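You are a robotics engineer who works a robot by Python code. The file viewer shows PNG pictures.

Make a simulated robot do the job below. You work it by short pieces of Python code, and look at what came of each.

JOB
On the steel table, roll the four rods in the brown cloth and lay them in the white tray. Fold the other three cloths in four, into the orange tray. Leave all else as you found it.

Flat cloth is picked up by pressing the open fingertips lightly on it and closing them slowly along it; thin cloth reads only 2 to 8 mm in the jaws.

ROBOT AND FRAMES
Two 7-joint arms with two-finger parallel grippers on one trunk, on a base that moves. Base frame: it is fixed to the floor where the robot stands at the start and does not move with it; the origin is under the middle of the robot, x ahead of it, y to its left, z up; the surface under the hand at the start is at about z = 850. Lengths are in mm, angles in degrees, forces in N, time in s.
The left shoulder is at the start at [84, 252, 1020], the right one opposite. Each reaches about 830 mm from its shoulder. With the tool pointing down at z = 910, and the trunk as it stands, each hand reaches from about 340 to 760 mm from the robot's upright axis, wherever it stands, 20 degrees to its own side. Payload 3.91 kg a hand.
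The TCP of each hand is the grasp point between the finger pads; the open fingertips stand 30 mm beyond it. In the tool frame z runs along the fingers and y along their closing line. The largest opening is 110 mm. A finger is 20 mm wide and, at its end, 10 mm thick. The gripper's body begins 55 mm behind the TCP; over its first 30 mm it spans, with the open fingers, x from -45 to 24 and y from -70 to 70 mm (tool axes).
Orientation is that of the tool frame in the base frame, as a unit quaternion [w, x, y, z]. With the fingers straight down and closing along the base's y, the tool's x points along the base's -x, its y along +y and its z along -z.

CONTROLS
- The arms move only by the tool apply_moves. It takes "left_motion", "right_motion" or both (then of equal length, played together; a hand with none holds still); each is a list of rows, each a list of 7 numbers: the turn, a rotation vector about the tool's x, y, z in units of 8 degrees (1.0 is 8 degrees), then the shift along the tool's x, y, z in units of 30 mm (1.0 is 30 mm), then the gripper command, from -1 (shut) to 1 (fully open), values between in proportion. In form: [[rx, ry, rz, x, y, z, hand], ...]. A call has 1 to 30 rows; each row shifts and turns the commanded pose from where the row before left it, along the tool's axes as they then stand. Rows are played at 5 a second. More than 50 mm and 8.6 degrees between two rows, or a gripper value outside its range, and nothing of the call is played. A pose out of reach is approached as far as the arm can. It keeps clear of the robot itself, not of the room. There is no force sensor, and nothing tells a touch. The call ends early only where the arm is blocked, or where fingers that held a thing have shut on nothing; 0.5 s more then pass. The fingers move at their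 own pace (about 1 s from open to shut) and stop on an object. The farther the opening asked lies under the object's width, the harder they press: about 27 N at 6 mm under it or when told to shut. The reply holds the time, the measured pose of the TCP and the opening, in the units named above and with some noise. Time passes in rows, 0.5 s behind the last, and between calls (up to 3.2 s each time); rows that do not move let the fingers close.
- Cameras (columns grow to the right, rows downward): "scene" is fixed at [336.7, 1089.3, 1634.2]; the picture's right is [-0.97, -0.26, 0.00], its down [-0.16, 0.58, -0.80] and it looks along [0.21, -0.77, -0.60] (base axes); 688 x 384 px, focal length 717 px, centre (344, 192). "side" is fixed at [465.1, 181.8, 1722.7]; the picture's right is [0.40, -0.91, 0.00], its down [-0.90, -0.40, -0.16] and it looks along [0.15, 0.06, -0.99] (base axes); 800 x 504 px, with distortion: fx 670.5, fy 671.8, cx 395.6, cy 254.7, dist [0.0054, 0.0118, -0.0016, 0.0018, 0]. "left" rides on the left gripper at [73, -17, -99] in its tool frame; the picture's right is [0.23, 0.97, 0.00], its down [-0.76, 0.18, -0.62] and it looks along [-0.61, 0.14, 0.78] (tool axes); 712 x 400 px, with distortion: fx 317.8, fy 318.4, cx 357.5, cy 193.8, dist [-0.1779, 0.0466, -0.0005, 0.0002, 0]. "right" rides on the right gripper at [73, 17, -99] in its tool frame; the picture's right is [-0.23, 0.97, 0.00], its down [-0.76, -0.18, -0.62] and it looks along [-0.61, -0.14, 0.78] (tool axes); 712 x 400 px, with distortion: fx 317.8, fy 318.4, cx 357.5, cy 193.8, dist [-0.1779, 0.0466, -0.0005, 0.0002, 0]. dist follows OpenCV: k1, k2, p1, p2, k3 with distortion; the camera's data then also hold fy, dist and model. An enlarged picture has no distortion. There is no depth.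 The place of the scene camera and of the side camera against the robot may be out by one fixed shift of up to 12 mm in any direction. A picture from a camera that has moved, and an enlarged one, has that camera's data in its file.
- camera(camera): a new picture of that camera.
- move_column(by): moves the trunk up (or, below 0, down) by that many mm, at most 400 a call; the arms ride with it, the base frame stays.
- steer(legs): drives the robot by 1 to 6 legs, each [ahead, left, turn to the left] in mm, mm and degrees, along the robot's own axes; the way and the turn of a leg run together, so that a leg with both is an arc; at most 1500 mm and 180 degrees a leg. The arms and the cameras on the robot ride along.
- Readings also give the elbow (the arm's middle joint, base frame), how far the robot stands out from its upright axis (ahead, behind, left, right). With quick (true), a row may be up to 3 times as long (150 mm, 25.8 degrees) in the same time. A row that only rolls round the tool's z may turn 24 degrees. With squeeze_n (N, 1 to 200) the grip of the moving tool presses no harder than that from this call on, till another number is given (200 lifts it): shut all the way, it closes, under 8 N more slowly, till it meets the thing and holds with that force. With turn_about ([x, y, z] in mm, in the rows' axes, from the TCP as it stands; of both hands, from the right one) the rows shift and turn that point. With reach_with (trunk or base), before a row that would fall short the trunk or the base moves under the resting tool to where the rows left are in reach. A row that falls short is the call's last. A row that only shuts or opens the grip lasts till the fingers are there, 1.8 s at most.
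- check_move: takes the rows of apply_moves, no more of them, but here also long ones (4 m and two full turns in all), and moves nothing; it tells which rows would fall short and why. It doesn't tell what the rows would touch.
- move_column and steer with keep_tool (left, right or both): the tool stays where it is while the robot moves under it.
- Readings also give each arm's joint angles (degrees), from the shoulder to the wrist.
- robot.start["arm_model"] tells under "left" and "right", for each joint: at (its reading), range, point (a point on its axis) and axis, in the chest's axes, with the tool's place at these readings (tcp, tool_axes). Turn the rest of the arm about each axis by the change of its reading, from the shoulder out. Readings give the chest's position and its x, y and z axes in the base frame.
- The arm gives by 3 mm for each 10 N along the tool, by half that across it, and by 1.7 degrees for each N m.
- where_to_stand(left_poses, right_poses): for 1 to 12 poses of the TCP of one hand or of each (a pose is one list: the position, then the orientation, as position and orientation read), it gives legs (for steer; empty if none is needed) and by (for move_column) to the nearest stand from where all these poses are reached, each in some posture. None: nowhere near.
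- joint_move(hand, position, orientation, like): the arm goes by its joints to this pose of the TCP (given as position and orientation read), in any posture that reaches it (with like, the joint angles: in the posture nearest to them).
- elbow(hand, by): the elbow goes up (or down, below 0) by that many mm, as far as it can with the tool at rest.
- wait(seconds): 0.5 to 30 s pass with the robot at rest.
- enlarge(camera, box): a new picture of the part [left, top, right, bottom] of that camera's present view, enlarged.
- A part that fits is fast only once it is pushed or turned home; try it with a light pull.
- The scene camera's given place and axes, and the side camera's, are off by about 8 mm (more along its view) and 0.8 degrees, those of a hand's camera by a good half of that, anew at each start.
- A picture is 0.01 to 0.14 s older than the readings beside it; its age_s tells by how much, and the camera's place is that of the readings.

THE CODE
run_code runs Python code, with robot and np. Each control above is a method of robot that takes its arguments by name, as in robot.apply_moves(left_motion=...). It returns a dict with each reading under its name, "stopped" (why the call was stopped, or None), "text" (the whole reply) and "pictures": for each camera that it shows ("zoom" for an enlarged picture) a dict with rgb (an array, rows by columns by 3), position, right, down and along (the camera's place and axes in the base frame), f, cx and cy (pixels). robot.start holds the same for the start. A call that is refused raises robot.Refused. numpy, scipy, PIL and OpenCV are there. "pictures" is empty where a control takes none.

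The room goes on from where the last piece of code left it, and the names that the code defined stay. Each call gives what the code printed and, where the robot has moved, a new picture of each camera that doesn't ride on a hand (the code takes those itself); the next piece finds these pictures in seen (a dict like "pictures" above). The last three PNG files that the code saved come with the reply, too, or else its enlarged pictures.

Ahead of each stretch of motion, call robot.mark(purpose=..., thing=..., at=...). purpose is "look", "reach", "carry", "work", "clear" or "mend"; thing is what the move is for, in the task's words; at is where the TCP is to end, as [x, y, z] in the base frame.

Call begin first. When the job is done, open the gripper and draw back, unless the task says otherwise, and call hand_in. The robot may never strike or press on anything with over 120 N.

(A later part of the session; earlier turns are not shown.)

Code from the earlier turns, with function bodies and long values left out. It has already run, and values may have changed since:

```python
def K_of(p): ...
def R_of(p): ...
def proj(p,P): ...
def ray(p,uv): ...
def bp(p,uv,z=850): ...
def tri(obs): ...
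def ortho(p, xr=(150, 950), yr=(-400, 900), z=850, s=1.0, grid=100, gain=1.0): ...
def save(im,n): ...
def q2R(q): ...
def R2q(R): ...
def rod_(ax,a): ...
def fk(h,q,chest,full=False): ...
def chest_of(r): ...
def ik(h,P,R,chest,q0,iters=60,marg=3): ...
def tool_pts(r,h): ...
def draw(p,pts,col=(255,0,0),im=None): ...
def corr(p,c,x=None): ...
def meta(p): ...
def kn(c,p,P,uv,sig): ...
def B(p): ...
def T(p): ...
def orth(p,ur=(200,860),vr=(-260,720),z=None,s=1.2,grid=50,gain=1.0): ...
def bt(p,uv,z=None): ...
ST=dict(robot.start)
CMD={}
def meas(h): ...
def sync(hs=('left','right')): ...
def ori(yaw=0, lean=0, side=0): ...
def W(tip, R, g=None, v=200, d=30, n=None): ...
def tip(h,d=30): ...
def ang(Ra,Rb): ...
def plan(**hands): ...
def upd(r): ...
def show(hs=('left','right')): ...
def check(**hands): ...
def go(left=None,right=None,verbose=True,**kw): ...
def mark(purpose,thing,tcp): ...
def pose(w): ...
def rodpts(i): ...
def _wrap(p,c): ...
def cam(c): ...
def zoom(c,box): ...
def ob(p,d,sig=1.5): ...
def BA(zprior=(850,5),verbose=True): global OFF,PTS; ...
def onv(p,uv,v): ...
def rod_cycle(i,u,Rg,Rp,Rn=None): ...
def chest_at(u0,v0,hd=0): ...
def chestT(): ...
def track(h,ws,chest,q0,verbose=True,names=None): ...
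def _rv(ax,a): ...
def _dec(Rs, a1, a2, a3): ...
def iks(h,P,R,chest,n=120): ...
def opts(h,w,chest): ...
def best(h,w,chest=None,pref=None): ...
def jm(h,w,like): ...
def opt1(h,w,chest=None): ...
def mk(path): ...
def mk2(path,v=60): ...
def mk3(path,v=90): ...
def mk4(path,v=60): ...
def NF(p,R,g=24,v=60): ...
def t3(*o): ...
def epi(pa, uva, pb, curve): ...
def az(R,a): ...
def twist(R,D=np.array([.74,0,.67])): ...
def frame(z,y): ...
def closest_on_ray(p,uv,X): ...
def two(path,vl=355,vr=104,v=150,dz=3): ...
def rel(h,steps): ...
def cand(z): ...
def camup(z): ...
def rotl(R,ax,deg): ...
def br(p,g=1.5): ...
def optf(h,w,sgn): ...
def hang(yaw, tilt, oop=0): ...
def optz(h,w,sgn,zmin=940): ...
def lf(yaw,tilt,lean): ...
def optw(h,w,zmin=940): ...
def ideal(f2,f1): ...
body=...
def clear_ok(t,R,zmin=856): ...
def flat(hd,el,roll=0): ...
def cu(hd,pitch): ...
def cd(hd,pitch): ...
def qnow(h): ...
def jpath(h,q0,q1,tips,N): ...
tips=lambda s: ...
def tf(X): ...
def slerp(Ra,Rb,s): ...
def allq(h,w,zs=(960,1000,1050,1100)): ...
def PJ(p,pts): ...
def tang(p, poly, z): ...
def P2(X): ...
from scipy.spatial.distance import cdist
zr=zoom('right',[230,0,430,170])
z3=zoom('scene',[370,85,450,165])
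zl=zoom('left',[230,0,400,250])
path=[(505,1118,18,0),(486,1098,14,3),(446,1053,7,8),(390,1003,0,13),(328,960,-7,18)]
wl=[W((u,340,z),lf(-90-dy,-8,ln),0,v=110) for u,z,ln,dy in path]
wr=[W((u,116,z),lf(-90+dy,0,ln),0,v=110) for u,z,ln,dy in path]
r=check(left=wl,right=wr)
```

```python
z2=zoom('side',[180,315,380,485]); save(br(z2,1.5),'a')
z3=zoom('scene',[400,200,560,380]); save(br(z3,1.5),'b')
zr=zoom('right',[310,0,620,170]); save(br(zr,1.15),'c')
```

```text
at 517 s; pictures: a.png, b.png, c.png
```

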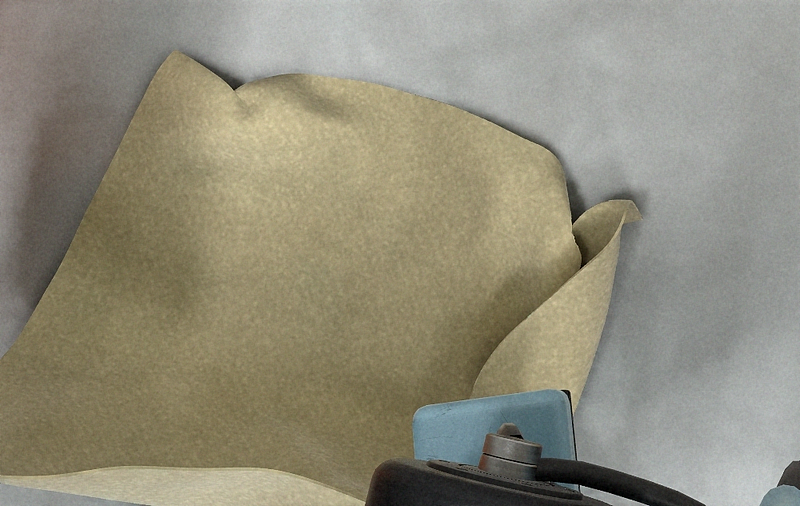

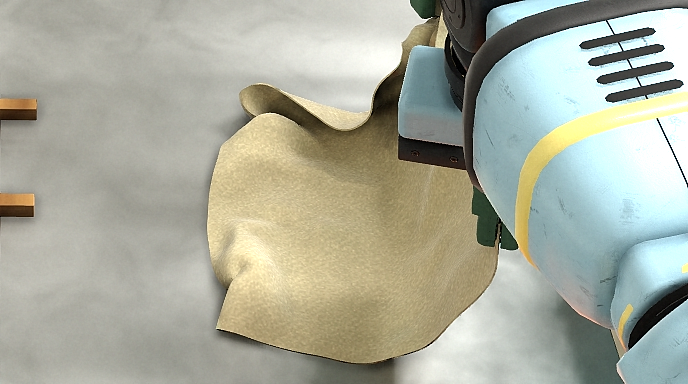

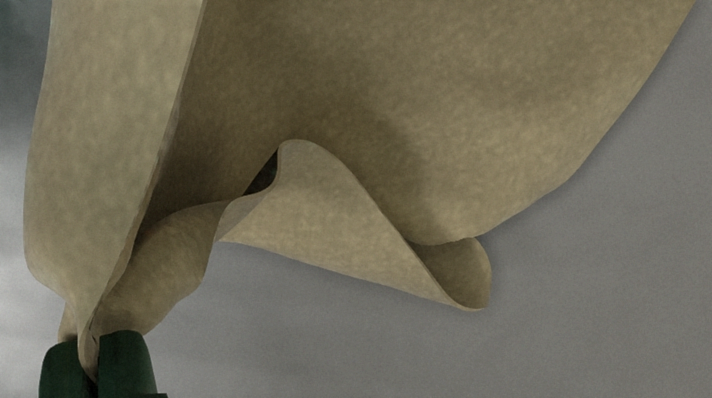

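```python
print({k:(np.round(v,2) if not isinstance(v,(str,dict,type(None))) else v) for k,v in ST.items() if 'chest' in k or 'column' in k or 'trunk' in k})
for v in (116,60):
  for u,z in [(570,1140),(500,1125),(430,1095),(370,1030),(328,965)]:
    best=[]
    for ln in (-10,0,10,20,30,40):
        for y in (-90,-75,-60):
            o=optz('right',W((u,v,z),lf(y,-28,ln)),-1)
            if o: best.append((o[0],ln,y))
    print(v,u,z,sorted(best)[::-1][:6])
```

```text
{'trunk travel left (down, up)': array([-281.,  234.]), 'chest position': array([ -27.5,  209.6, 1032.3]), 'chest axes': array([[ 0.8 ,  0.19, -0.57],
       [-0.23,  0.97,  0.  ],
       [ 0.55,  0.13,  0.82]])}
116 570 1140 [(10, 40, -60), (9, 30, -60), (8, 40, -75), (8, 20, -60), (7, 40, -90), (7, 30, -75)]
116 500 1125 [(4, 40, -60), (4, 40, -75), (4, 30, -60), (4, 20, -60), (3, 40, -90), (3, 30, -75)]
116 430 1095 [(2, 40, -60), (2, 30, -75), (2, 20, -60), (2, 10, -60), (2, 0, -60), (1, 30, -60)]
116 370 1030 [(5, 10, -60), (5, 0, -60), (5, -10, -60), (4, 20, -60), (4, 10, -75), (4, -10, -75)]
116 328 965 [(10, 0, -60), (10, -10, -60), (9, -10, -75), (8, 20, -90), (7, 30, -90), (6, 40, -90)]
60 570 1140 [(10, 40, -60), (9, 30, -60), (8, 40, -75), (7, 40, -90), (7, 30, -75), (7, 20, -60)]
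60 500 1125 [(5, 40, -60), (4, 40, -75), (4, 30, -60), (4, 20, -60), (3, 40, -90), (3, 30, -75)]
60 430 1095 [(2, 10, -60), (1, 40, -60), (1, 40, -75), (1, 30, -60), (1, 30, -75), (1, 20, -60)]
60 370 1030 [(5, 10, -60), (4, 20, -60), (4, 10, -75), (4, 0, -60), (4, -10, -60), (3, 30, -60)]
60 328 965 [(9, 0, -60), (9, -10, -60), (9, -10, -75), (8, 20, -90), (7, 30, -90), (6, 40, -90)]
at 517 s; pictures: none, as the robot has not moved
```

```python
path=[(395,1030,3,13,-4),(480,1110,16,6,-12),(565,1152,28,0,-22)]
vl=[341,343,344]; vr=[115,113,110]
wl=[W((u,vl[i],z),lf(-90-dy,-5,ln),0,v=150) for i,(u,z,ln,dy,tr) in enumerate(path)]
wr=[W((u,vr[i],z),lf(-90+dy,tr,ln),0,v=150) for i,(u,z,ln,dy,tr) in enumerate(path)]
def exits(a,b):
    pa=a['p']+8*a['R'][:,2]-10*a['R'][:,0]; pb=b['p']+13*b['R'][:,2]+10*b['R'][:,0]; return np.linalg.norm(pa-pb).round(1)
for a,b in zip(wl,wr): print(exits(a,b),round(cdist(a['p']+30*a['R'][:,2]+body@a['R'].T,b['p']+30*b['R'][:,2]+body@b['R'].T).min()),optz('left',a,1),optz('right',b,-1))
print('now',exits(dict(p=CMD['left'][0],R=CMD['left'][1]),dict(p=CMD['right'][0],R=CMD['right'][1])))
r=check(left=wl,right=wr)
```

```text
207.4 109 (15, array([152,  37, -83, 107, -62, 100, 152]), array([ 289.,  637., 1156.])) (13, array([ 156,   26,  -88,  103,  117, -102,  156]), array([ 302., -162., 1186.]))
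208.9 87 (13, array([157,  31, -82,  89, -73, 102, 147]), array([ 290.,  606., 1185.])) (6, array([ 164,   17,  -92,   83,  105, -108,  150]), array([ 293., -110., 1226.]))
210.6 64 (15, array([154,  25, -76,  75, -89, 100, 141]), array([ 309.,  574., 1181.])) (6, array([ 164,    5,  -98,   61,   90, -108,  143]), array([ 297.,  -43., 1232.]))
now 208.1
11 rows: every row is in reach
at 517 s; pictures: scene, side
```

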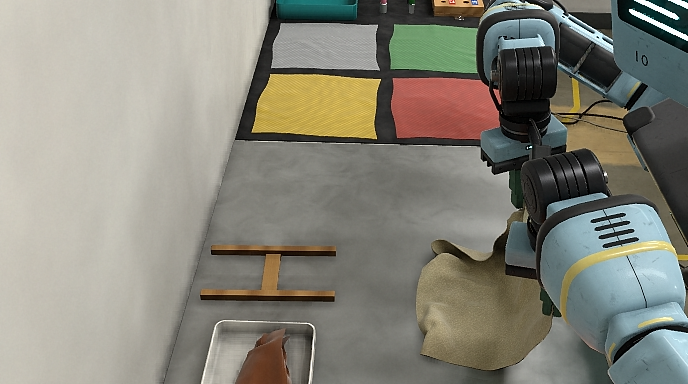

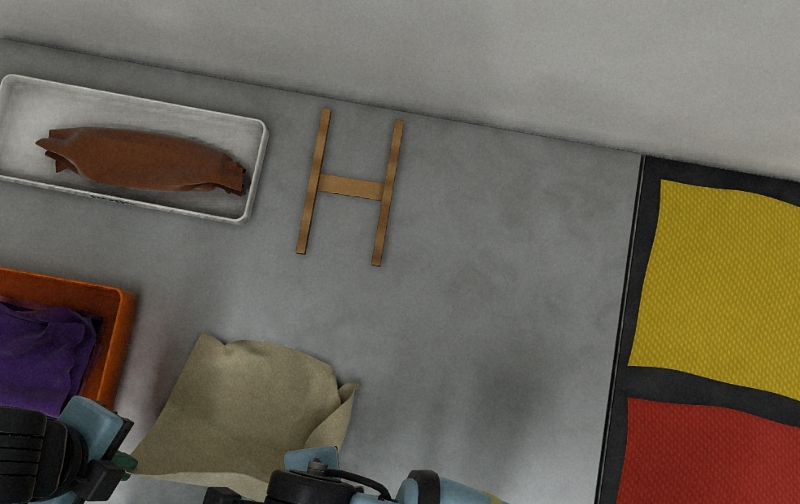

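```python
z2=zoom('side',[100,420,330,504]); save(br(z2,1.5),'a')
pr=cam('right'); zr=zoom('right',[290,0,420,170]); save(br(zr,1.2),'b')
```

```text
at 517 s; pictures: a.png, b.png
```

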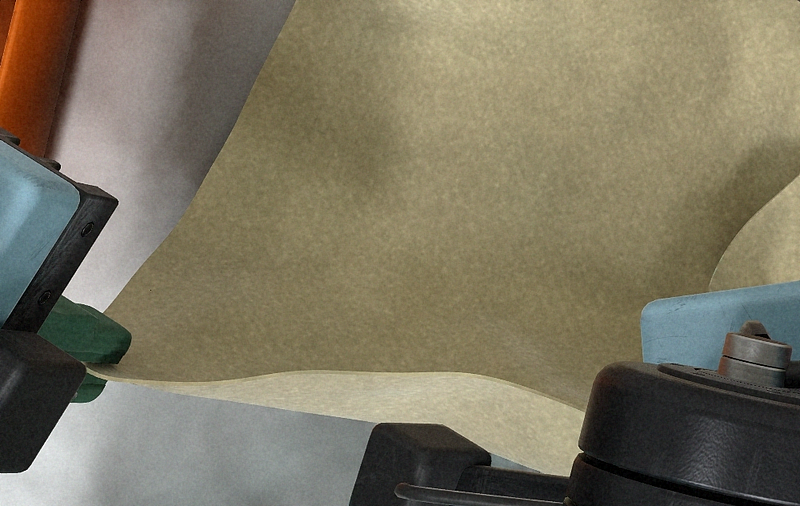

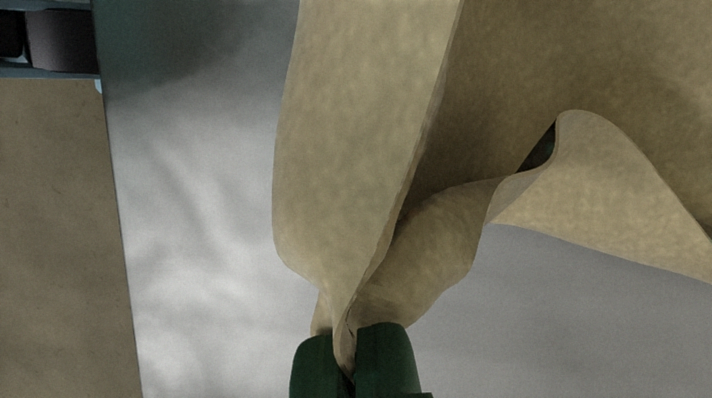

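```python
mark('mend','beige cloth',wl[-1]); go(left=wl,right=wr)
```

```text
11 rows, t 519.9
left tip [ 565.7  343.6 1153.3] err [ 0.7 -0.6  1.3] 0.3 open 2.0 q [160  25 -87  75 -82  94 140] elb [ 291.  576. 1206.]
right tip [ 564.5  110.4 1152.2] err [-0.6  0.5  0. ] 0.5 open 2.0 q [ 164    6  -96   62   89 -109  143] elb [ 299.  -44. 1229.]
at 520 s; pictures: scene, side
```

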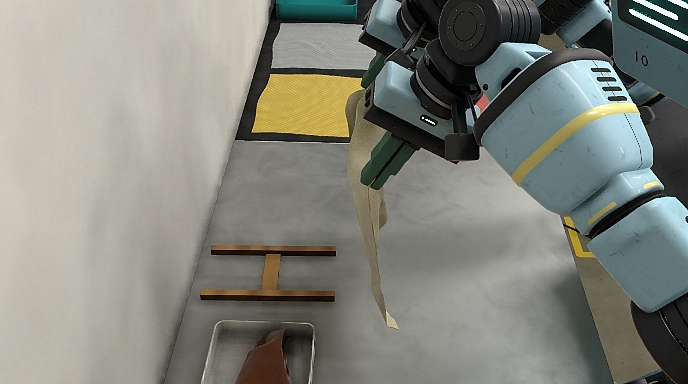

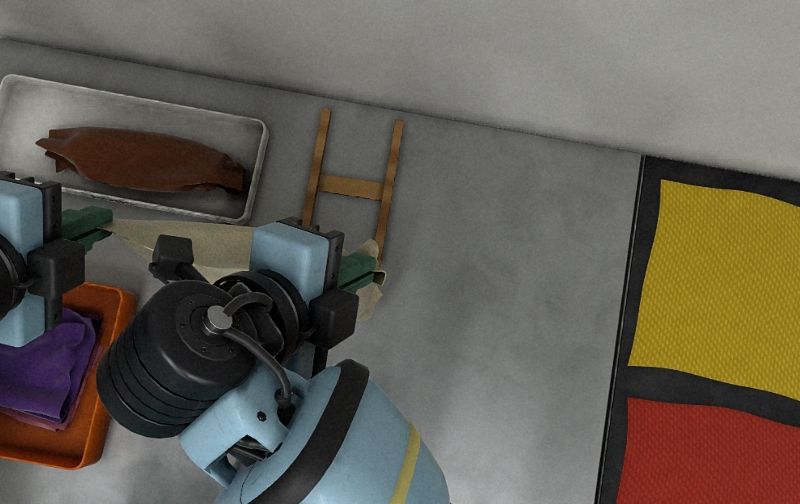

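```python
pl=cam('left'); pr=cam('right'); save(br(pl,1.2),'a'); save(br(pr,1.2),'b')
z3=zoom('scene',[300,60,440,350]); save(br(z3,1.3),'c')
```

```text
at 523 s; pictures: a.png, b.png, c.png
```

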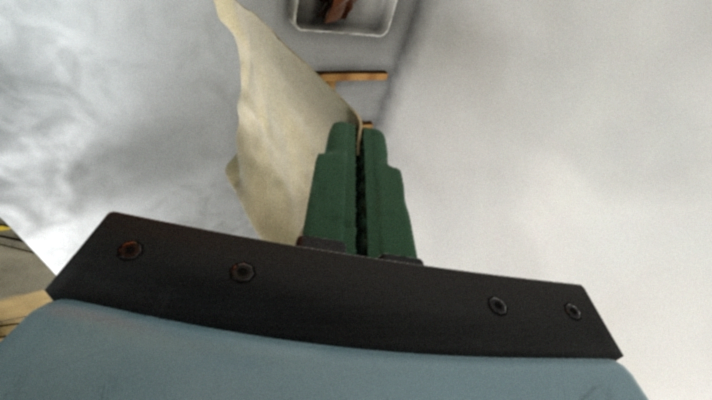

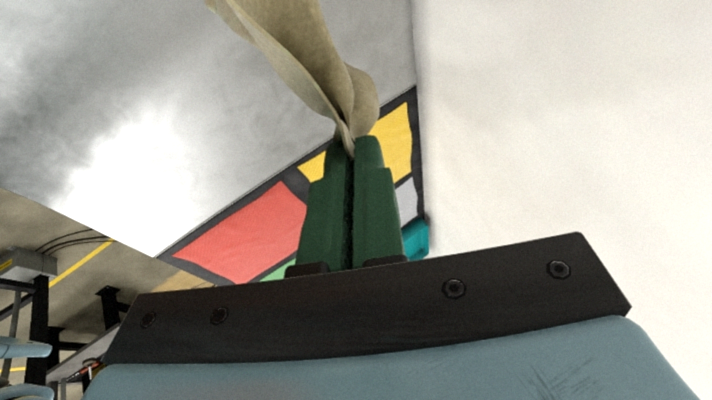

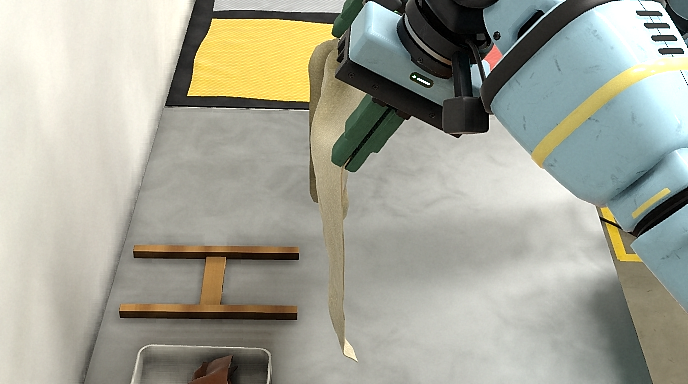

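```python
z2=zoom('side',[320,220,420,330]); save(br(z2,1.5),'a')
z3=zoom('scene',[320,150,420,345]); save(br(z3,1.5),'b')
zl=zoom('left',[190,0,380,260]); save(br(zl,1.1),'c')
```

```text
at 524 s; pictures: a.png, b.png, c.png
```

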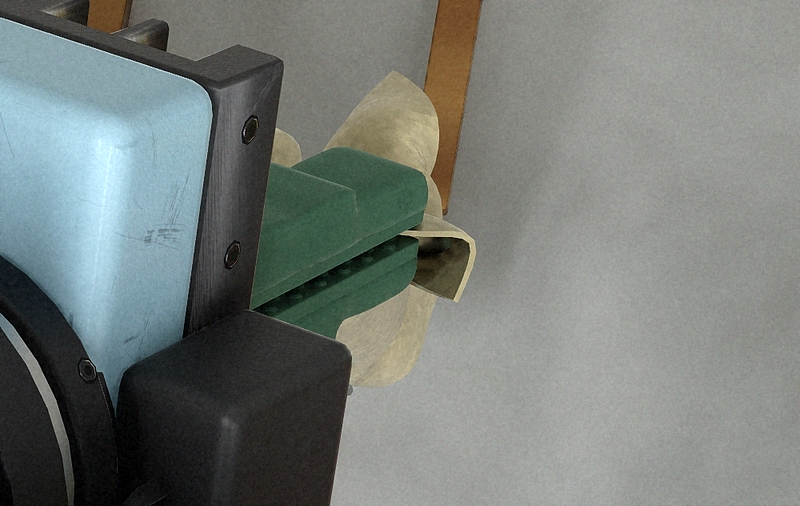

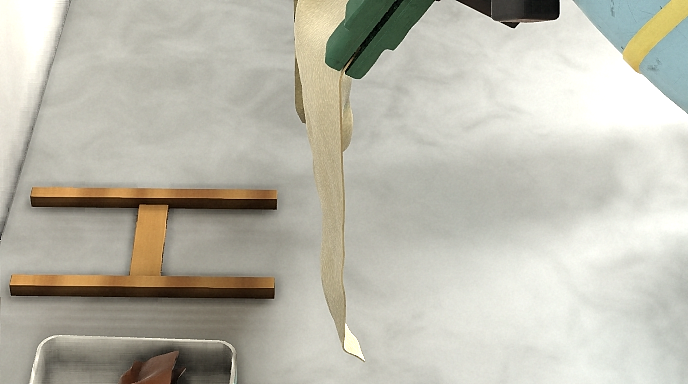

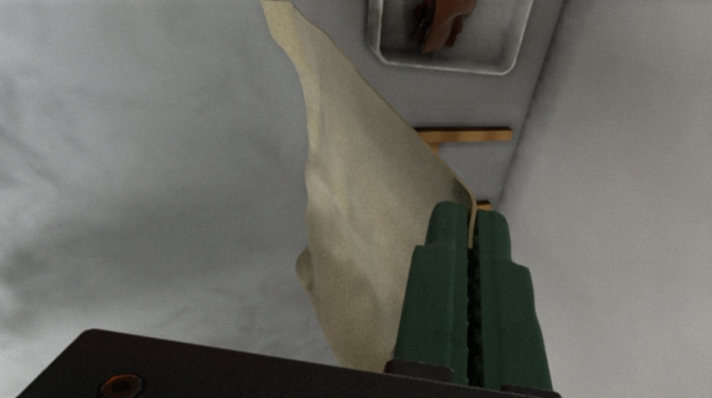

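```python
for p in [(545,235,1240),(520,235,1240),(520,260,1230)]:
    for tl,ln in [(-30,15),(-15,25),(0,28),(15,30),(30,30)]:
        print(p,tl,ln,optz('left',W(p,lf(-90,tl,ln)),1))
for p in [(530,235,1035),(530,235,1005)]:
    for hd,pt in [(90,-33),(90,0),(75,-33),(75,0),(60,-33),(60,0)]:
        print(p,hd,pt); allq('right',W(p,cu(hd,pt)),(1000,1100))
```

```text
(545, 235, 1240) -30 15 (13, array([157,   6, -63,  41, -76, 102, 135]), array([ 312.,  473., 1212.]))
(545, 235, 1240) -15 25 (10, array([160,   4, -65,  47, -89, 105, 137]), array([ 304.,  460., 1222.]))
(545, 235, 1240) 0 28 (6, array([164,  -3, -74,  41, -94, 109, 134]), array([ 287.,  417., 1239.]))
(545, 235, 1240) 15 30 (2, array([ 168,  -13,  -82,   28, -100,  113,  128]), array([ 267.,  357., 1240.]))
(545, 235, 1240) 30 30 None
(520, 235, 1240) -30 15 (13, array([156,  11, -63,  51, -74, 102, 142]), array([ 313.,  498., 1207.]))
(520, 235, 1240) -15 25 (9, array([161,   8, -68,  56, -84, 104, 142]), array([ 301.,  481., 1226.]))
(520, 235, 1240) 0 28 (4, array([166,   1, -76,  50, -89, 110, 141]), array([ 284.,  440., 1246.]))
(520, 235, 1240) 15 30 None
(520, 235, 1240) 30 30 None
(520, 260, 1230) -30 15 (14, array([155,  16, -64,  57, -72, 101, 142]), array([ 313.,  526., 1199.]))
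(520, 260, 1230) -15 25 (10, array([160,  13, -69,  62, -82, 103, 143]), array([ 302.,  511., 1219.]))
(520, 260, 1230) 0 28 (5, array([165,   7, -77,  58, -87, 109, 143]), array([ 288.,  473., 1242.]))
(520, 260, 1230) 15 30 (1, array([169,  -1, -87,  52, -90, 113, 141]), array([ 273.,  428., 1256.]))
(520, 260, 1230) 30 30 None
(530, 235, 1035) 90 -33
    ez 1001 [118  23 -55  83 109 -72 149] 23
    ez 1001 [118  23 -55  83 -71  72 -31] 43
    ez 1099 [139  30 -89  83 139 -54 135] 25
    ez 1099 [139  30 -89  83 -41  54 -45] 31
(530, 235, 1035) 90 0
    ez 992 [118  36 -77  90 163 -37 104] 1
    ez 999 [119  36 -80  90 -14  37 -78] 51
    ez 1101 [ 143   33 -115   90 -147  -41   68] 17
    ez 1101 [ 143   33 -115   90   33   41 -112] 27
(530, 235, 1035) 75 -33
    ez 1001 [118  27 -57  96  95 -64 171] 1
    ez 1001 [118  27 -57  96 -85  64  -9] 50
    ez 1099 [140  34 -88  96 118 -43 163] 9
    ez 1099 [140  34 -88  96 -62  43 -17] 30
(530, 235, 1035) 75 0
    ez 1002 [120  41 -81 105 149 -13 119] 15
    ez 1002 [120  41 -81 105 -31  13 -61] 50
    ez 1098 [ 143   39 -112  105 -125  -19   45] 27
    ez 1098 [ 143   39 -112  105   55   19 -135] 27
(530, 235, 1035) 60 -33
    ez 999 [ 118   28  -57  105   77  -65 -165] 7
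    ez 999 [ 118   28  -57  105 -103   65   15] 50
    ez 1101 [ 140   34  -86  105   91  -43 -162] 10
    ez 1101 [140  34 -86 105 -89  43  18] 30
(530, 235, 1035) 60 0
    ez 1000 [ 119   42  -81  116   24  -15 -116] 48
    ez 1000 [ 119   42  -81  116 -156   15   64] 8
    ez 1101 [ 144   40 -110  116  -36  -18  -42] 26
    ez 1101 [ 144   40 -110  116  144   18  138] 20
(530, 235, 1005) 90 -33
    ez 1001 [118  26 -62  85 113 -66 146] 26
    ez 1001 [118  26 -62  85 -67  66 -34] 49
    ez 1099 [140  30 -95  85 143 -49 131] 21
    ez 1099 [140  30 -95  85 -37  49 -49] 30
(530, 235, 1005) 90 0
    ez 1000 [120  36 -86  90  -5  36 -88] 50
    ez 1101 [ 143   32 -121   90 -140  -43   60] 24
    ez 1101 [ 143   32 -121   90   40   43 -120] 26
(530, 235, 1005) 75 -33
    ez 998 [118  30 -62  98  96 -58 170] 2
    ez 998 [118  30 -62  98 -84  58 -10] 52
    ez 1102 [141  34 -95  98 120 -38 161] 11
    ez 1102 [141  34 -95  98 -60  38 -19] 29
(530, 235, 1005) 75 0
    ez 994 [118  41 -85 104 164 -12 102] 0
    ez 1002 [120  41 -87 104  -7  12 -86] 50
    ez 1102 [ 144   37 -119  104 -114  -23   33] 26
    ez 1102 [ 144   37 -119  104   66   23 -147] 25
(530, 235, 1005) 60 -33
    ez 1002 [ 118   31  -64  107   77  -58 -163] 9
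    ez 1002 [ 118   31  -64  107 -103   58   17] 52
    ez 1101 [ 141   35  -92  107   88  -38 -160] 12
    ez 1101 [141  35 -92 107 -92  38  20] 29
(530, 235, 1005) 60 0
    ez 1002 [120  42 -88 116   0 -14 -93] 48
    ez 1098 [ 143   38 -116  116  -46  -22  -34] 27
    ez 1098 [ 143   38 -116  116  134   22  146] 26
at 524 s; pictures: none, as the robot has not moved
```

```python
wl=[W((558,335,1195),lf(-90,-8,27),0,v=110),W((548,312,1222),lf(-90,-11,26),0,v=110),W((540,290,1232),lf(-90,-12,25),0,v=110)]
wr=[W((556,128,1125),lf(-90,0,22),0,v=150),W((546,192,1068),lf(-90,30,11),0,v=150),W((537,272,1036),cu(90,-33),0,v=150)]
for a,b in zip(wl,wr): print(exits(a,b),round(cdist(a['p']+30*a['R'][:,2]+body@a['R'].T,b['p']+30*b['R'][:,2]+body@b['R'].T).min()),optz('left',a,1),optz('right',b,-1))
o=plan(left=wl,right=wr)
print([exits(dict(p=o['left']['p'][i],R=o['left']['R'][i]),dict(p=o['right']['p'][i],R=o['right']['R'][i])) for i in range(len(o['left']['p']))])
a,b=wl[-1],wr[-1]; print(a['p']+8*a['R'][:,2]-10*a['R'][:,0], b['p']+13*b['R'][:,2]+10*b['R'][:,0])
r=check(left=wl,right=wr)
```

```text
204.4 80 (12, array([158,  21, -75,  67, -86, 102, 138]), array([ 302.,  555., 1203.])) (13, array([ 156,   15,  -84,   70,   96, -102,  145]), array([ 317., -102., 1196.]))
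193.2 98 (10, array([159,  17, -70,  60, -86, 105, 137]), array([ 303.,  530., 1212.])) (25, array([145,  23, -79,  76, 112, -81, 146]), array([ 336., -143., 1135.]))
201.0 127 (9, array([161,  14, -72,  57, -83, 105, 137]), array([ 299.,  512., 1223.])) (32, array([136,  23, -84,  79, 132, -55, 140]), array([ 349., -147., 1085.]))
[np.float64(208.3), np.float64(205.8), np.float64(204.7), np.float64(204.4), np.float64(202.1), np.float64(198.6), np.float64(195.7), np.float64(194.0), np.float64(193.2), np.float64(192.5), np.float64(193.2), np.float64(196.4), np.float64(200.1), np.float64(201.0)]
[ 530.03  284.79 1253.39] [ 537.    263.19 1053.65]
14 rows: every row is in reach
at 524 s; pictures: scene, side
```

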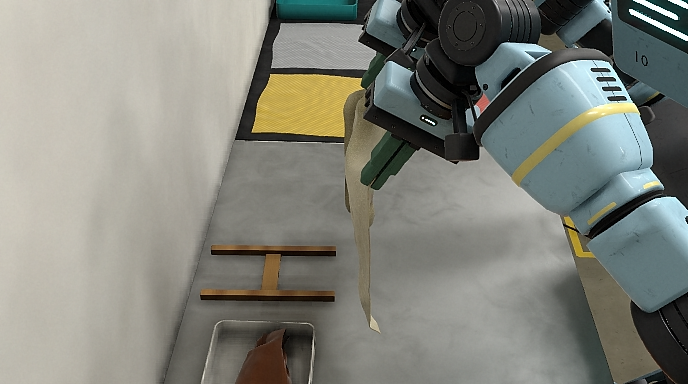

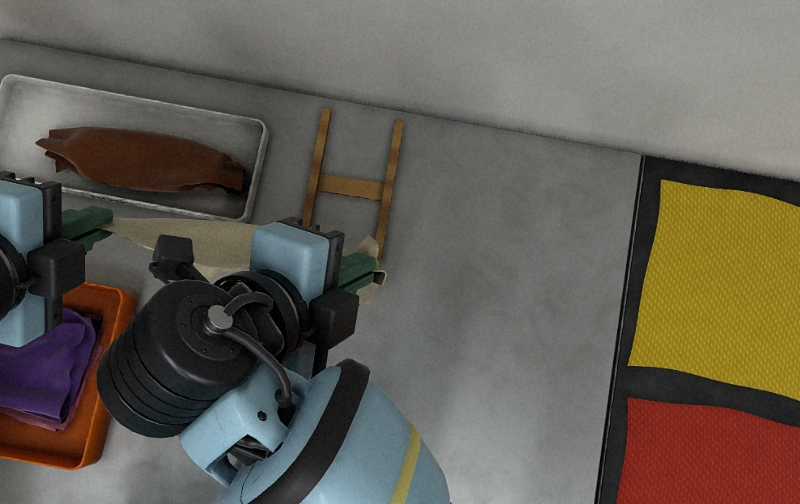

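```python
wr[-1]=W((537,279,1035),cu(90,-33),0,v=150)
mark('mend','beige cloth',wr[-1]); go(left=wl,right=wr)
```

```text
14 rows, t 527.6
left tip [ 540.1  289.  1232.1] err [-0.  -1.1  0.1] 0.5 open 2.0 q [166  14 -82  56 -75 100 136] elb [ 284.  515. 1239.]
right tip [ 537.8  278.7 1034. ] err [ 0.7 -0.2 -0.9] 0.3 open 2.0 q [127  21 -70  78 118 -62 146] elb [ 359. -132. 1043.]
at 528 s; pictures: scene, side
```

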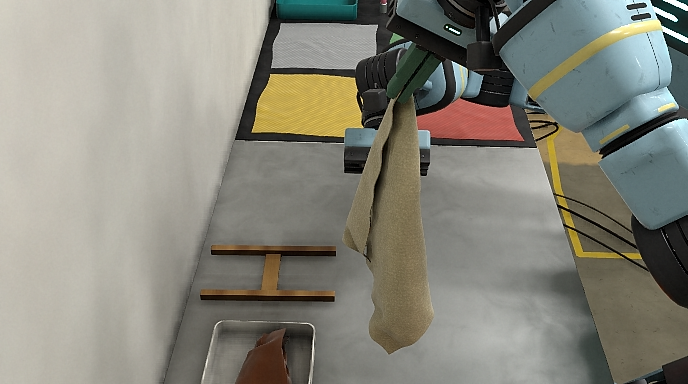

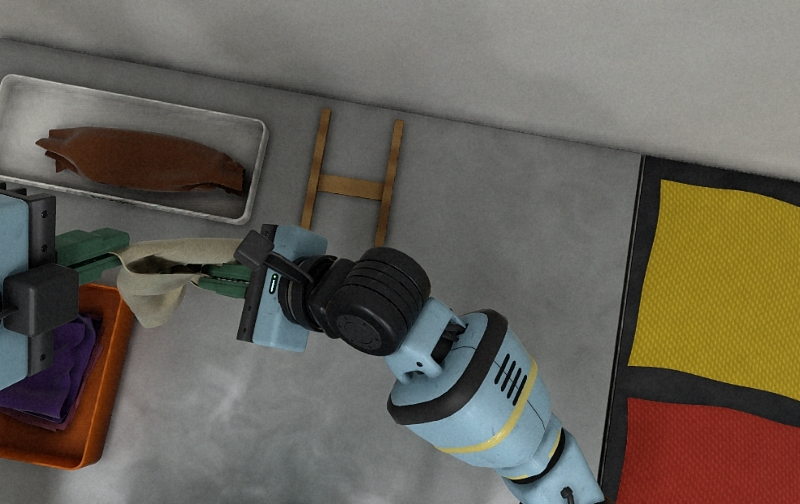

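```python
pl=cam('left'); pr=cam('right'); save(br(pl,1.2),'a'); save(br(pr,1.2),'b')
z3=zoom('scene',[310,130,470,350]); save(br(z3,1.3),'c')
```

```text
at 530 s; pictures: a.png, b.png, c.png
```

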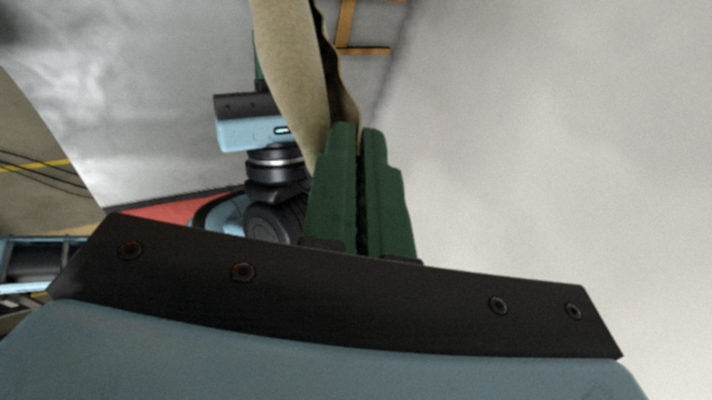

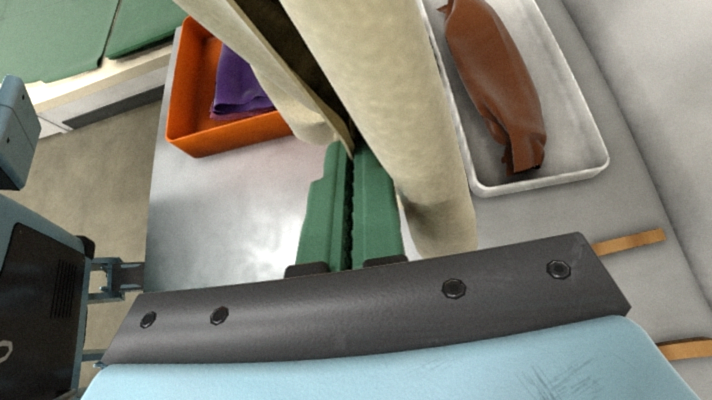

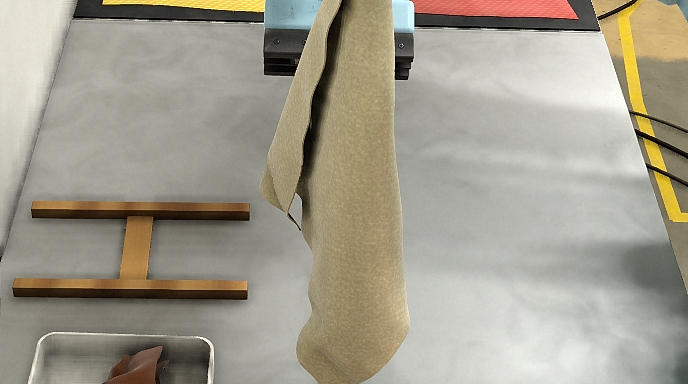

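```python
z2=zoom('side',[110,215,270,335]); save(br(z2,1.5),'a')
zr=zoom('right',[210,0,500,270]); save(br(zr,1.1),'b')
zl=zoom('left',[220,0,380,130]); save(br(zl,1.3),'c')
```

```text
at 530 s; pictures: a.png, b.png, c.png
```

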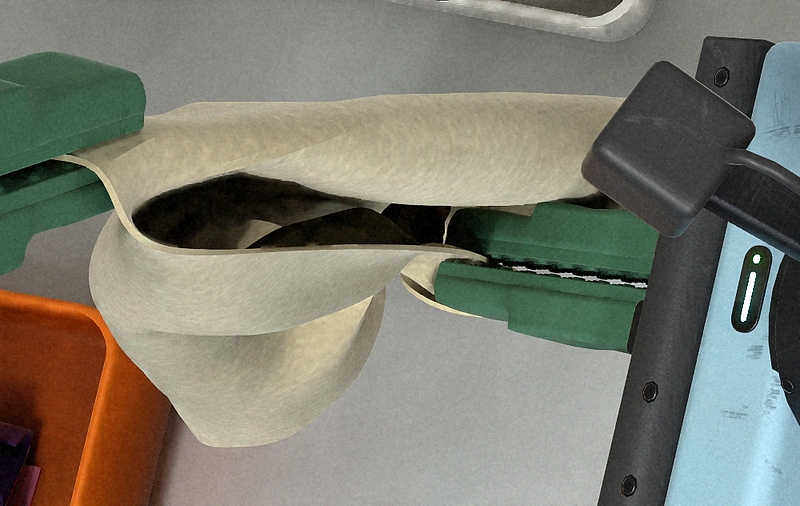

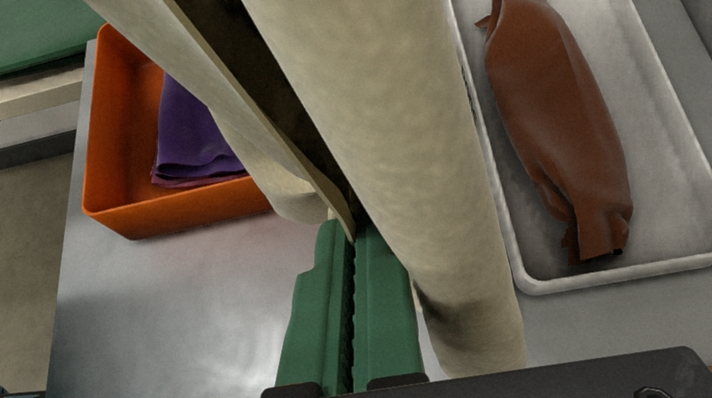

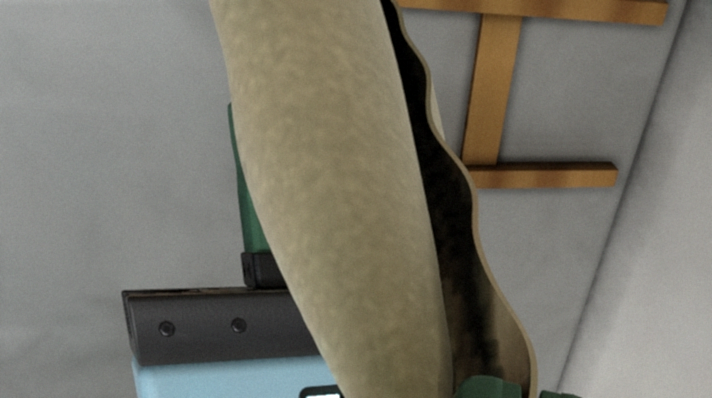

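```python
R=CMD['right'][1]; t0=CMD['right'][0]+30*R[:,2]; print(R.round(2))
w=[W(t0-5*R[:,1]+np.array([0,5,0]),R,16,v=40,n=3)]
mark('mend','beige cloth',w[-1]); go(right=w)
```

```text
[[ 0.    1.    0.  ]
 [ 0.54 -0.    0.84]
 [ 0.84 -0.   -0.54]]
3 rows, t 531.0
right tip [ 532.2  283.8 1033.9] err [ 0.1 -0.1 -0.9] 0.4 open 15.9 q [127  20 -70  80 117 -62 147] elb [ 359. -131. 1044.]
at 531 s; pictures: scene, side
```

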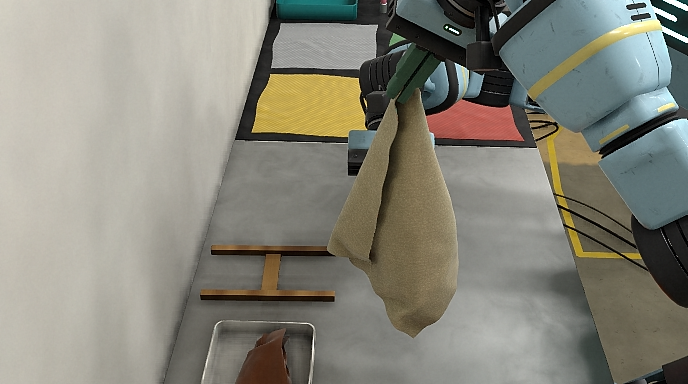

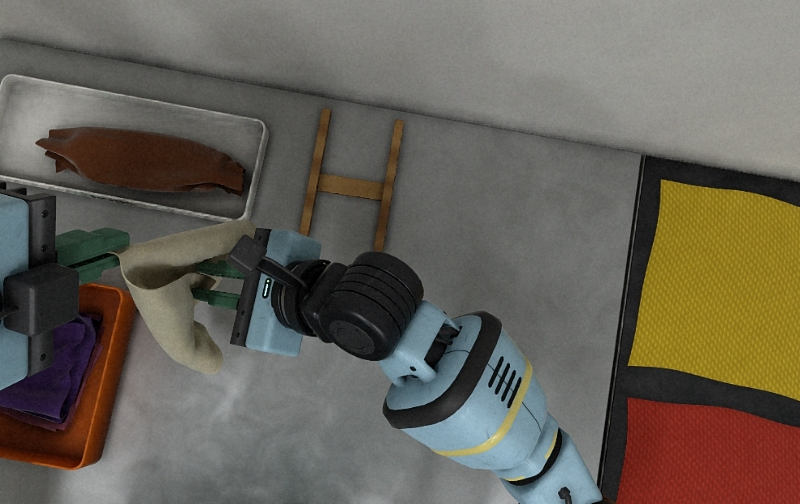

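```python
z2=zoom('side',[130,225,270,325]); save(br(z2,1.5),'a')
zr=zoom('right',[240,20,470,270]); save(br(zr,1.1),'b')
z3=zoom('scene',[310,130,470,350]); save(br(z3,1.3),'c')
```

```text
at 535 s; pictures: a.png, b.png, c.png
```

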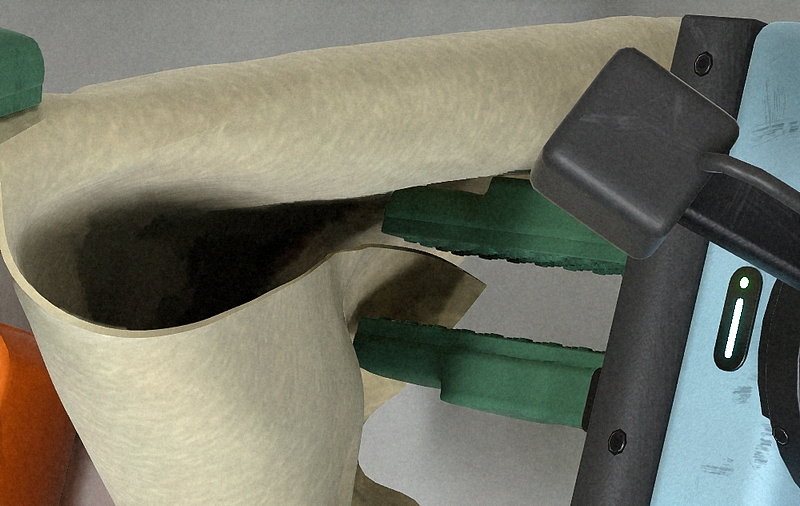

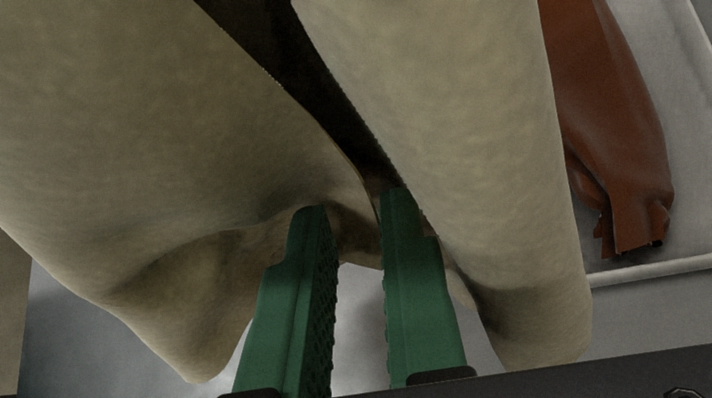

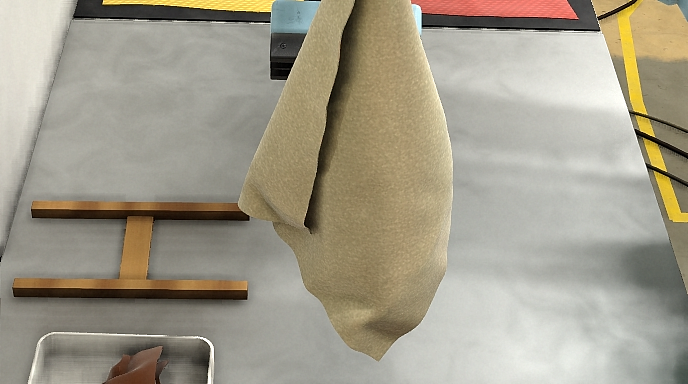

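```python
z2=zoom('side',[165,250,235,320]); save(br(z2,2.0),'a')
zr=zoom('right',[300,100,420,220]); save(br(zr,2.2),'b')
pl=cam('left'); save(br(pl,1.3),'c')
```

```text
at 536 s; pictures: a.png, b.png, c.png
```

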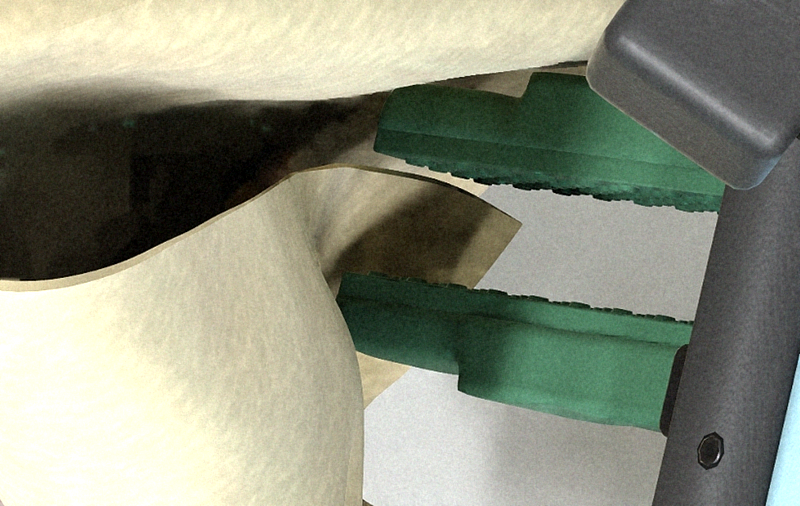

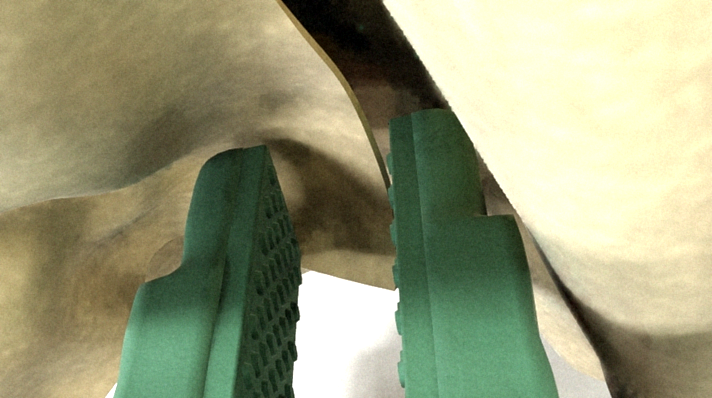

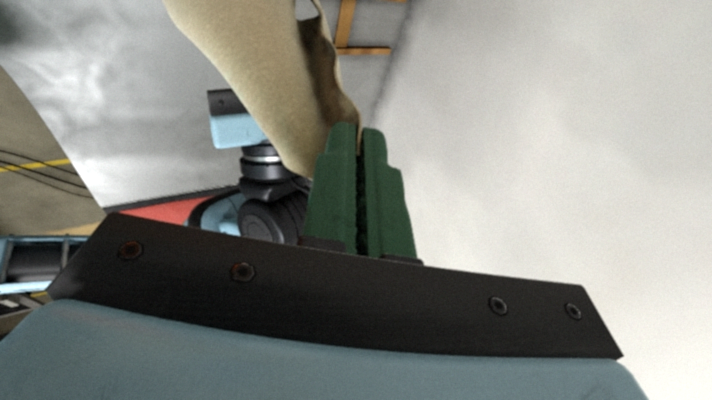

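```python
Rm=meas('right')[1]; tm=tip('right')
Ea=[(0,285),(100,275),(200,225),(290,177),(340,166),(400,172),(460,190),(521,224)]
for uv in [(280,0),(310,40),(345,85),(370,135),(388,190)]:
    X=epi(zr,uv,z2,Ea); print('  Ea',tf(X))
X=t3((zr,(402,291)),(z2,(521,224))); print('A?',tf(X))
Eb=[(521,224),(473,287),(408,366),(365,408)]
for uv in [(395,290),(350,280),(303,270)]:
    X=epi(zr,uv,z2,Eb); print('  Eb',tf(X))
X=t3((zr,(391,118)),(z2,(374,150))); print('finger +y tip',tf(X))
X=t3((zr,(263,146)),(z2,(343,274))); print('finger -y tip',tf(X))
```

```text
[ 540.7  257.3 1114.4] 0.0
  Ea [ 52.6   9.  -66.3]
[ 541.2  258.6 1107.6] 0.0
  Ea [ 47.7   9.4 -61.5]
[ 541.9  261.4 1096.5] 0.0
  Ea [ 40.   10.1 -53. ]
[ 542.4  261.8 1087.1] 0.0
  Ea [ 32.3  10.5 -47.6]
[ 542.3  260.9 1077.3] 0.1
  Ea [ 23.6  10.4 -43. ]
[ 540.9  258.2 1057.9] [0.7 0.7]
A? [  6.    8.8 -34.5]
[ 540.5  256.8 1062.6] 0.7
  Eb [  9.1   8.5 -38.2]
[ 538.9  250.3 1085.5] 0.7
  Eb [ 24.7   7.  -56.3]
[ 537.8  245.8 1101. ] 0.8
  Eb [ 35.2   6.  -68.6]
[ 545.   278.1 1062.8] [2.6 2.6]
finger +y tip [ 20.9  12.9 -20.6]
[ 528.6  279.  1060.9] [1.9 1.9]
finger -y tip [ 19.9  -3.5 -18.9]
at 536 s; pictures: none, as the robot has not moved
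```

```python
g=ST['right_opening']/2
f1=tm+Rm@np.array([9,g,0]); f2=tm+Rm@np.array([9,-g,0])
print('pred side',PJ(z2,[f1,f2]).round(),'seen',(374,150),(343,274))
print('pred right',PJ(zr,[f1,f2]).round(),'seen',(391,118),(263,146))
os_=np.mean(np.array([(374,150),(343,274)])-PJ(z2,[f1,f2]),0); or_=np.mean(np.array([(391,118),(263,146)])-PJ(zr,[f1,f2]),0); print(os_,or_)
for nm,uv in [('A',(521,224)),('Eb',(473,287)),('Eb2',(408,366)),('Ea',(400,172)),('Ea2',(340,166))]:
    for z in (1000,1012,1024,1036,1050):
        X=bt(z2,np.array(uv)-os_,z)[0]; print(nm,z,X.round(),tf(X),(PJ(zr,[X])[0]+or_).round())
```

```text
pred side [[344. 207.]
 [319. 318.]] seen (374, 150) (343, 274)
pred right [[381. 117.]
 [269. 140.]] seen (391, 118) (263, 146)
[ 27.15 -50.42] [2.28 3.53]
A 1000 [ 537.  278. 1000.] [-31.7   4.6  13.6] [411. 295.]
A 1012 [ 536.  274. 1012.] [-23.6   4.    4.1] [401. 293.]
A 1024 [ 536.  271. 1024.] [-15.4   3.4  -5.4] [388. 289.]
A 1036 [ 535.  267. 1036.] [ -7.3   2.7 -14.9] [374. 286.]
A 1050 [ 534.  263. 1050.] [  2.2   2.  -26. ] [354. 281.]
Eb 1000 [ 527.  283. 1000.] [-28.9  -5.9  17.7] [348. 280.]
Eb 1012 [ 526.  279. 1012.] [-20.8  -6.3   8.1] [334. 276.]
Eb 1024 [ 525.  276. 1024.] [-12.8  -6.8  -1.4] [317. 272.]
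Eb 1036 [ 525.  272. 1036.] [ -4.7  -7.3 -11. ] [298. 267.]
Eb 1050 [ 524.  268. 1050.] [  4.7  -7.8 -22.1] [272. 261.]
Eb2 1000 [ 513.  290. 1000.] [-25.1 -19.2  23.4] [270. 258.]
Eb2 1012 [ 513.  286. 1012.] [-17.1 -19.4  13.8] [252. 253.]
Eb2 1024 [ 513.  282. 1024.] [ -9.1 -19.6   4.1] [231. 248.]
Eb2 1036 [ 512.  279. 1036.] [ -1.  -19.9  -5.5] [207. 241.]
Eb2 1050 [ 512.  274. 1050.] [  8.3 -20.1 -16.8] [173. 233.]
Ea 1000 [ 541.  297. 1000.] [-20.9   9.   30. ] [419. 187.]
Ea 1012 [ 541.  294. 1012.] [-13.    8.3  20.2] [409. 179.]
Ea 1024 [ 540.  290. 1024.] [-5.1  7.6 10.5] [398. 169.]
Ea 1036 [ 539.  286. 1036.] [2.9 6.9 0.7] [385. 157.]
Ea 1050 [ 538.  282. 1050.] [ 12.2   6.1 -10.7] [366. 141.]
Ea2 1000 [ 541.  306. 1000.] [-16.    8.3  37.6] [408. 143.]
Ea2 1012 [ 540.  302. 1012.] [-8.1  7.6 27.7] [397. 132.]
Ea2 1024 [ 539.  299. 1024.] [-0.2  6.9 17.8] [385. 119.]
Ea2 1036 [ 538.  295. 1036.] [7.6 6.2 7.9] [372. 105.]
Ea2 1050 [ 538.  290. 1050.] [16.8  5.4 -3.6] [352.  85.]
at 536 s; pictures: none, as the robot has not moved
```

```python
cl=CMD['left'][0]+30*CMD['left'][1][:,2]; RlA=az(CMD['left'][1],-25)
RrA=rotl(cu(85,-12),(0,0,1),28); A1=np.array([529,277,1012.])
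pre=A1-RrA@np.array([-3,7,24]); print(pre.round())
R0=CMD['right'][1]; t0=CMD['right'][0]+30*R0[:,2]
wl=[W(cl,slerp(CMD['left'][1],RlA,0.45),0,n=3),W(cl,RlA,0,n=3)]
wr=[W(t0+np.array([-4,-26,-2]),slerp(R0,RrA,0.45),20,v=60),W(pre,RrA,26,v=60)]
print(optz('left',wl[-1],1)); allq('right',wr[-1],(1000,1050))
r=check(left=wl,right=wr)
if 'short' not in r['text']:
    mark('mend','beige cloth',wr[-1]); go(left=wl,right=wr)
```

```text
[ 522.  255. 1023.]
(10, array([160,  14, -71,  50, -74, 104, 110]), array([ 302.,  514., 1218.]))
    ez 1000 [119  34 -74  96 132 -35 163] 9
    ez 1000 [119  34 -74  96 -48  35 -17] 51
    ez 1049 [131  35 -90  96 153 -29 148] 11
    ez 1049 [131  35 -90  96 -27  29 -32] 39
6 rows: every row is in reach
6 rows, t 537.8
left tip [ 540.   289.5 1232.8] err [ 0.  -0.6  0.8] 0.2 open 2.0 q [162  14 -76  49 -70 102 109] elb [ 296.  516. 1225.]
right tip [ 522.2  255.8 1021.8] err [-0.1  0.6 -0.9] 0.1 open 23.8 q [114  33 -67  96 124 -39 168] elb [ 331. -197.  977.]
at 538 s; pictures: scene, side
```

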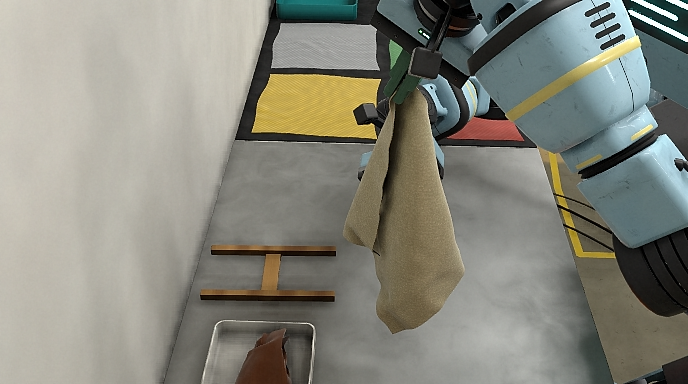

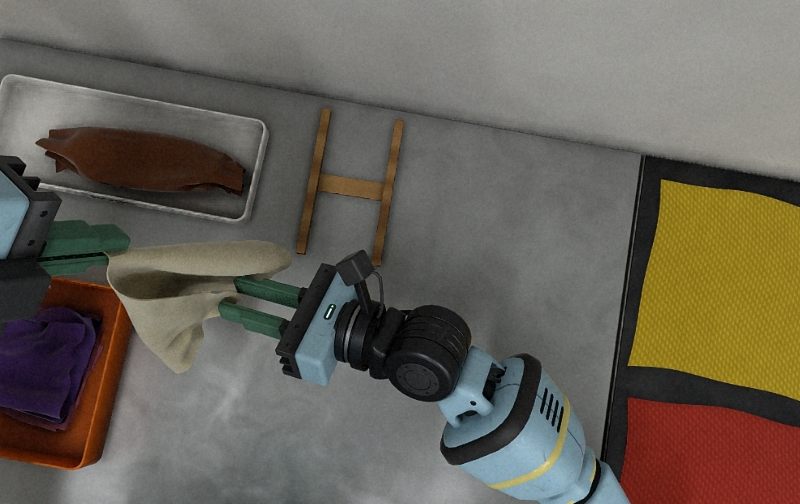

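```python
z2=zoom('side',[140,225,290,345]); save(br(z2,1.8),'a')
zr=zoom('right',[240,20,470,240]); save(br(zr,1.5),'b')
z3=zoom('scene',[310,130,470,350]); save(br(z3,1.3),'c')
```

```text
at 542 s; pictures: a.png, b.png, c.png
```

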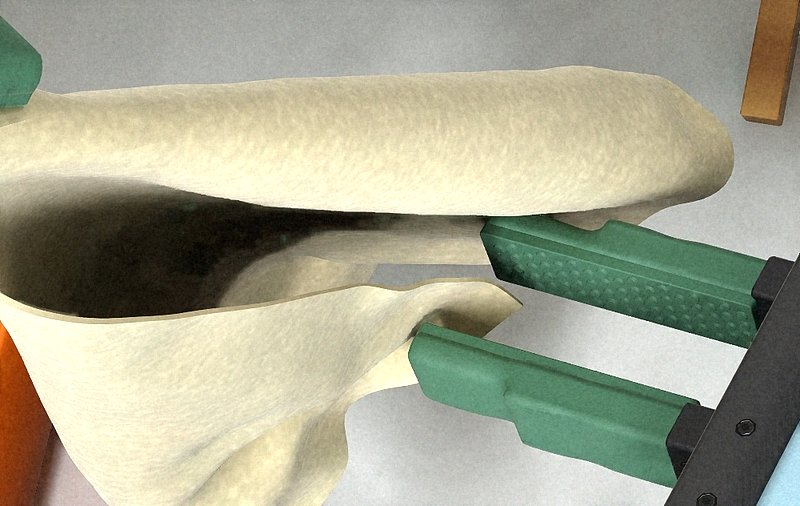

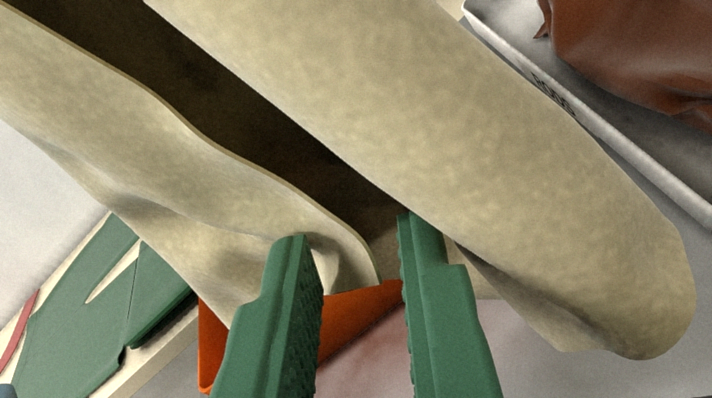

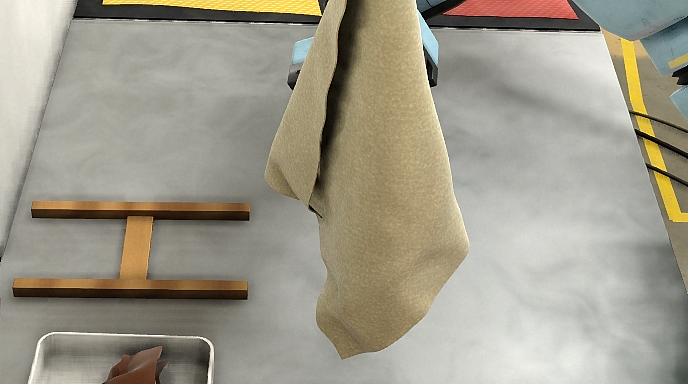

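```python
z2=zoom('side',[200,265,270,325]); save(br(z2,1.8),'a')
zr=zoom('right',[300,100,420,210]); save(br(zr,1.7),'b')
Rm=meas('right')[1]; tm=tip('right'); g=ST['right_opening']/2
f1=tm+Rm@np.array([9,g,0]); f2=tm+Rm@np.array([9,-g,0])
print('pred side',PJ(z2,[f1,f2]).round()); print('pred right',PJ(zr,[f1,f2]).round())
```

```text
pred side [[340. 206.]
 [248. 358.]]
pred right [[407. 122.]
 [224. 161.]]
at 542 s; pictures: a.png, b.png
```

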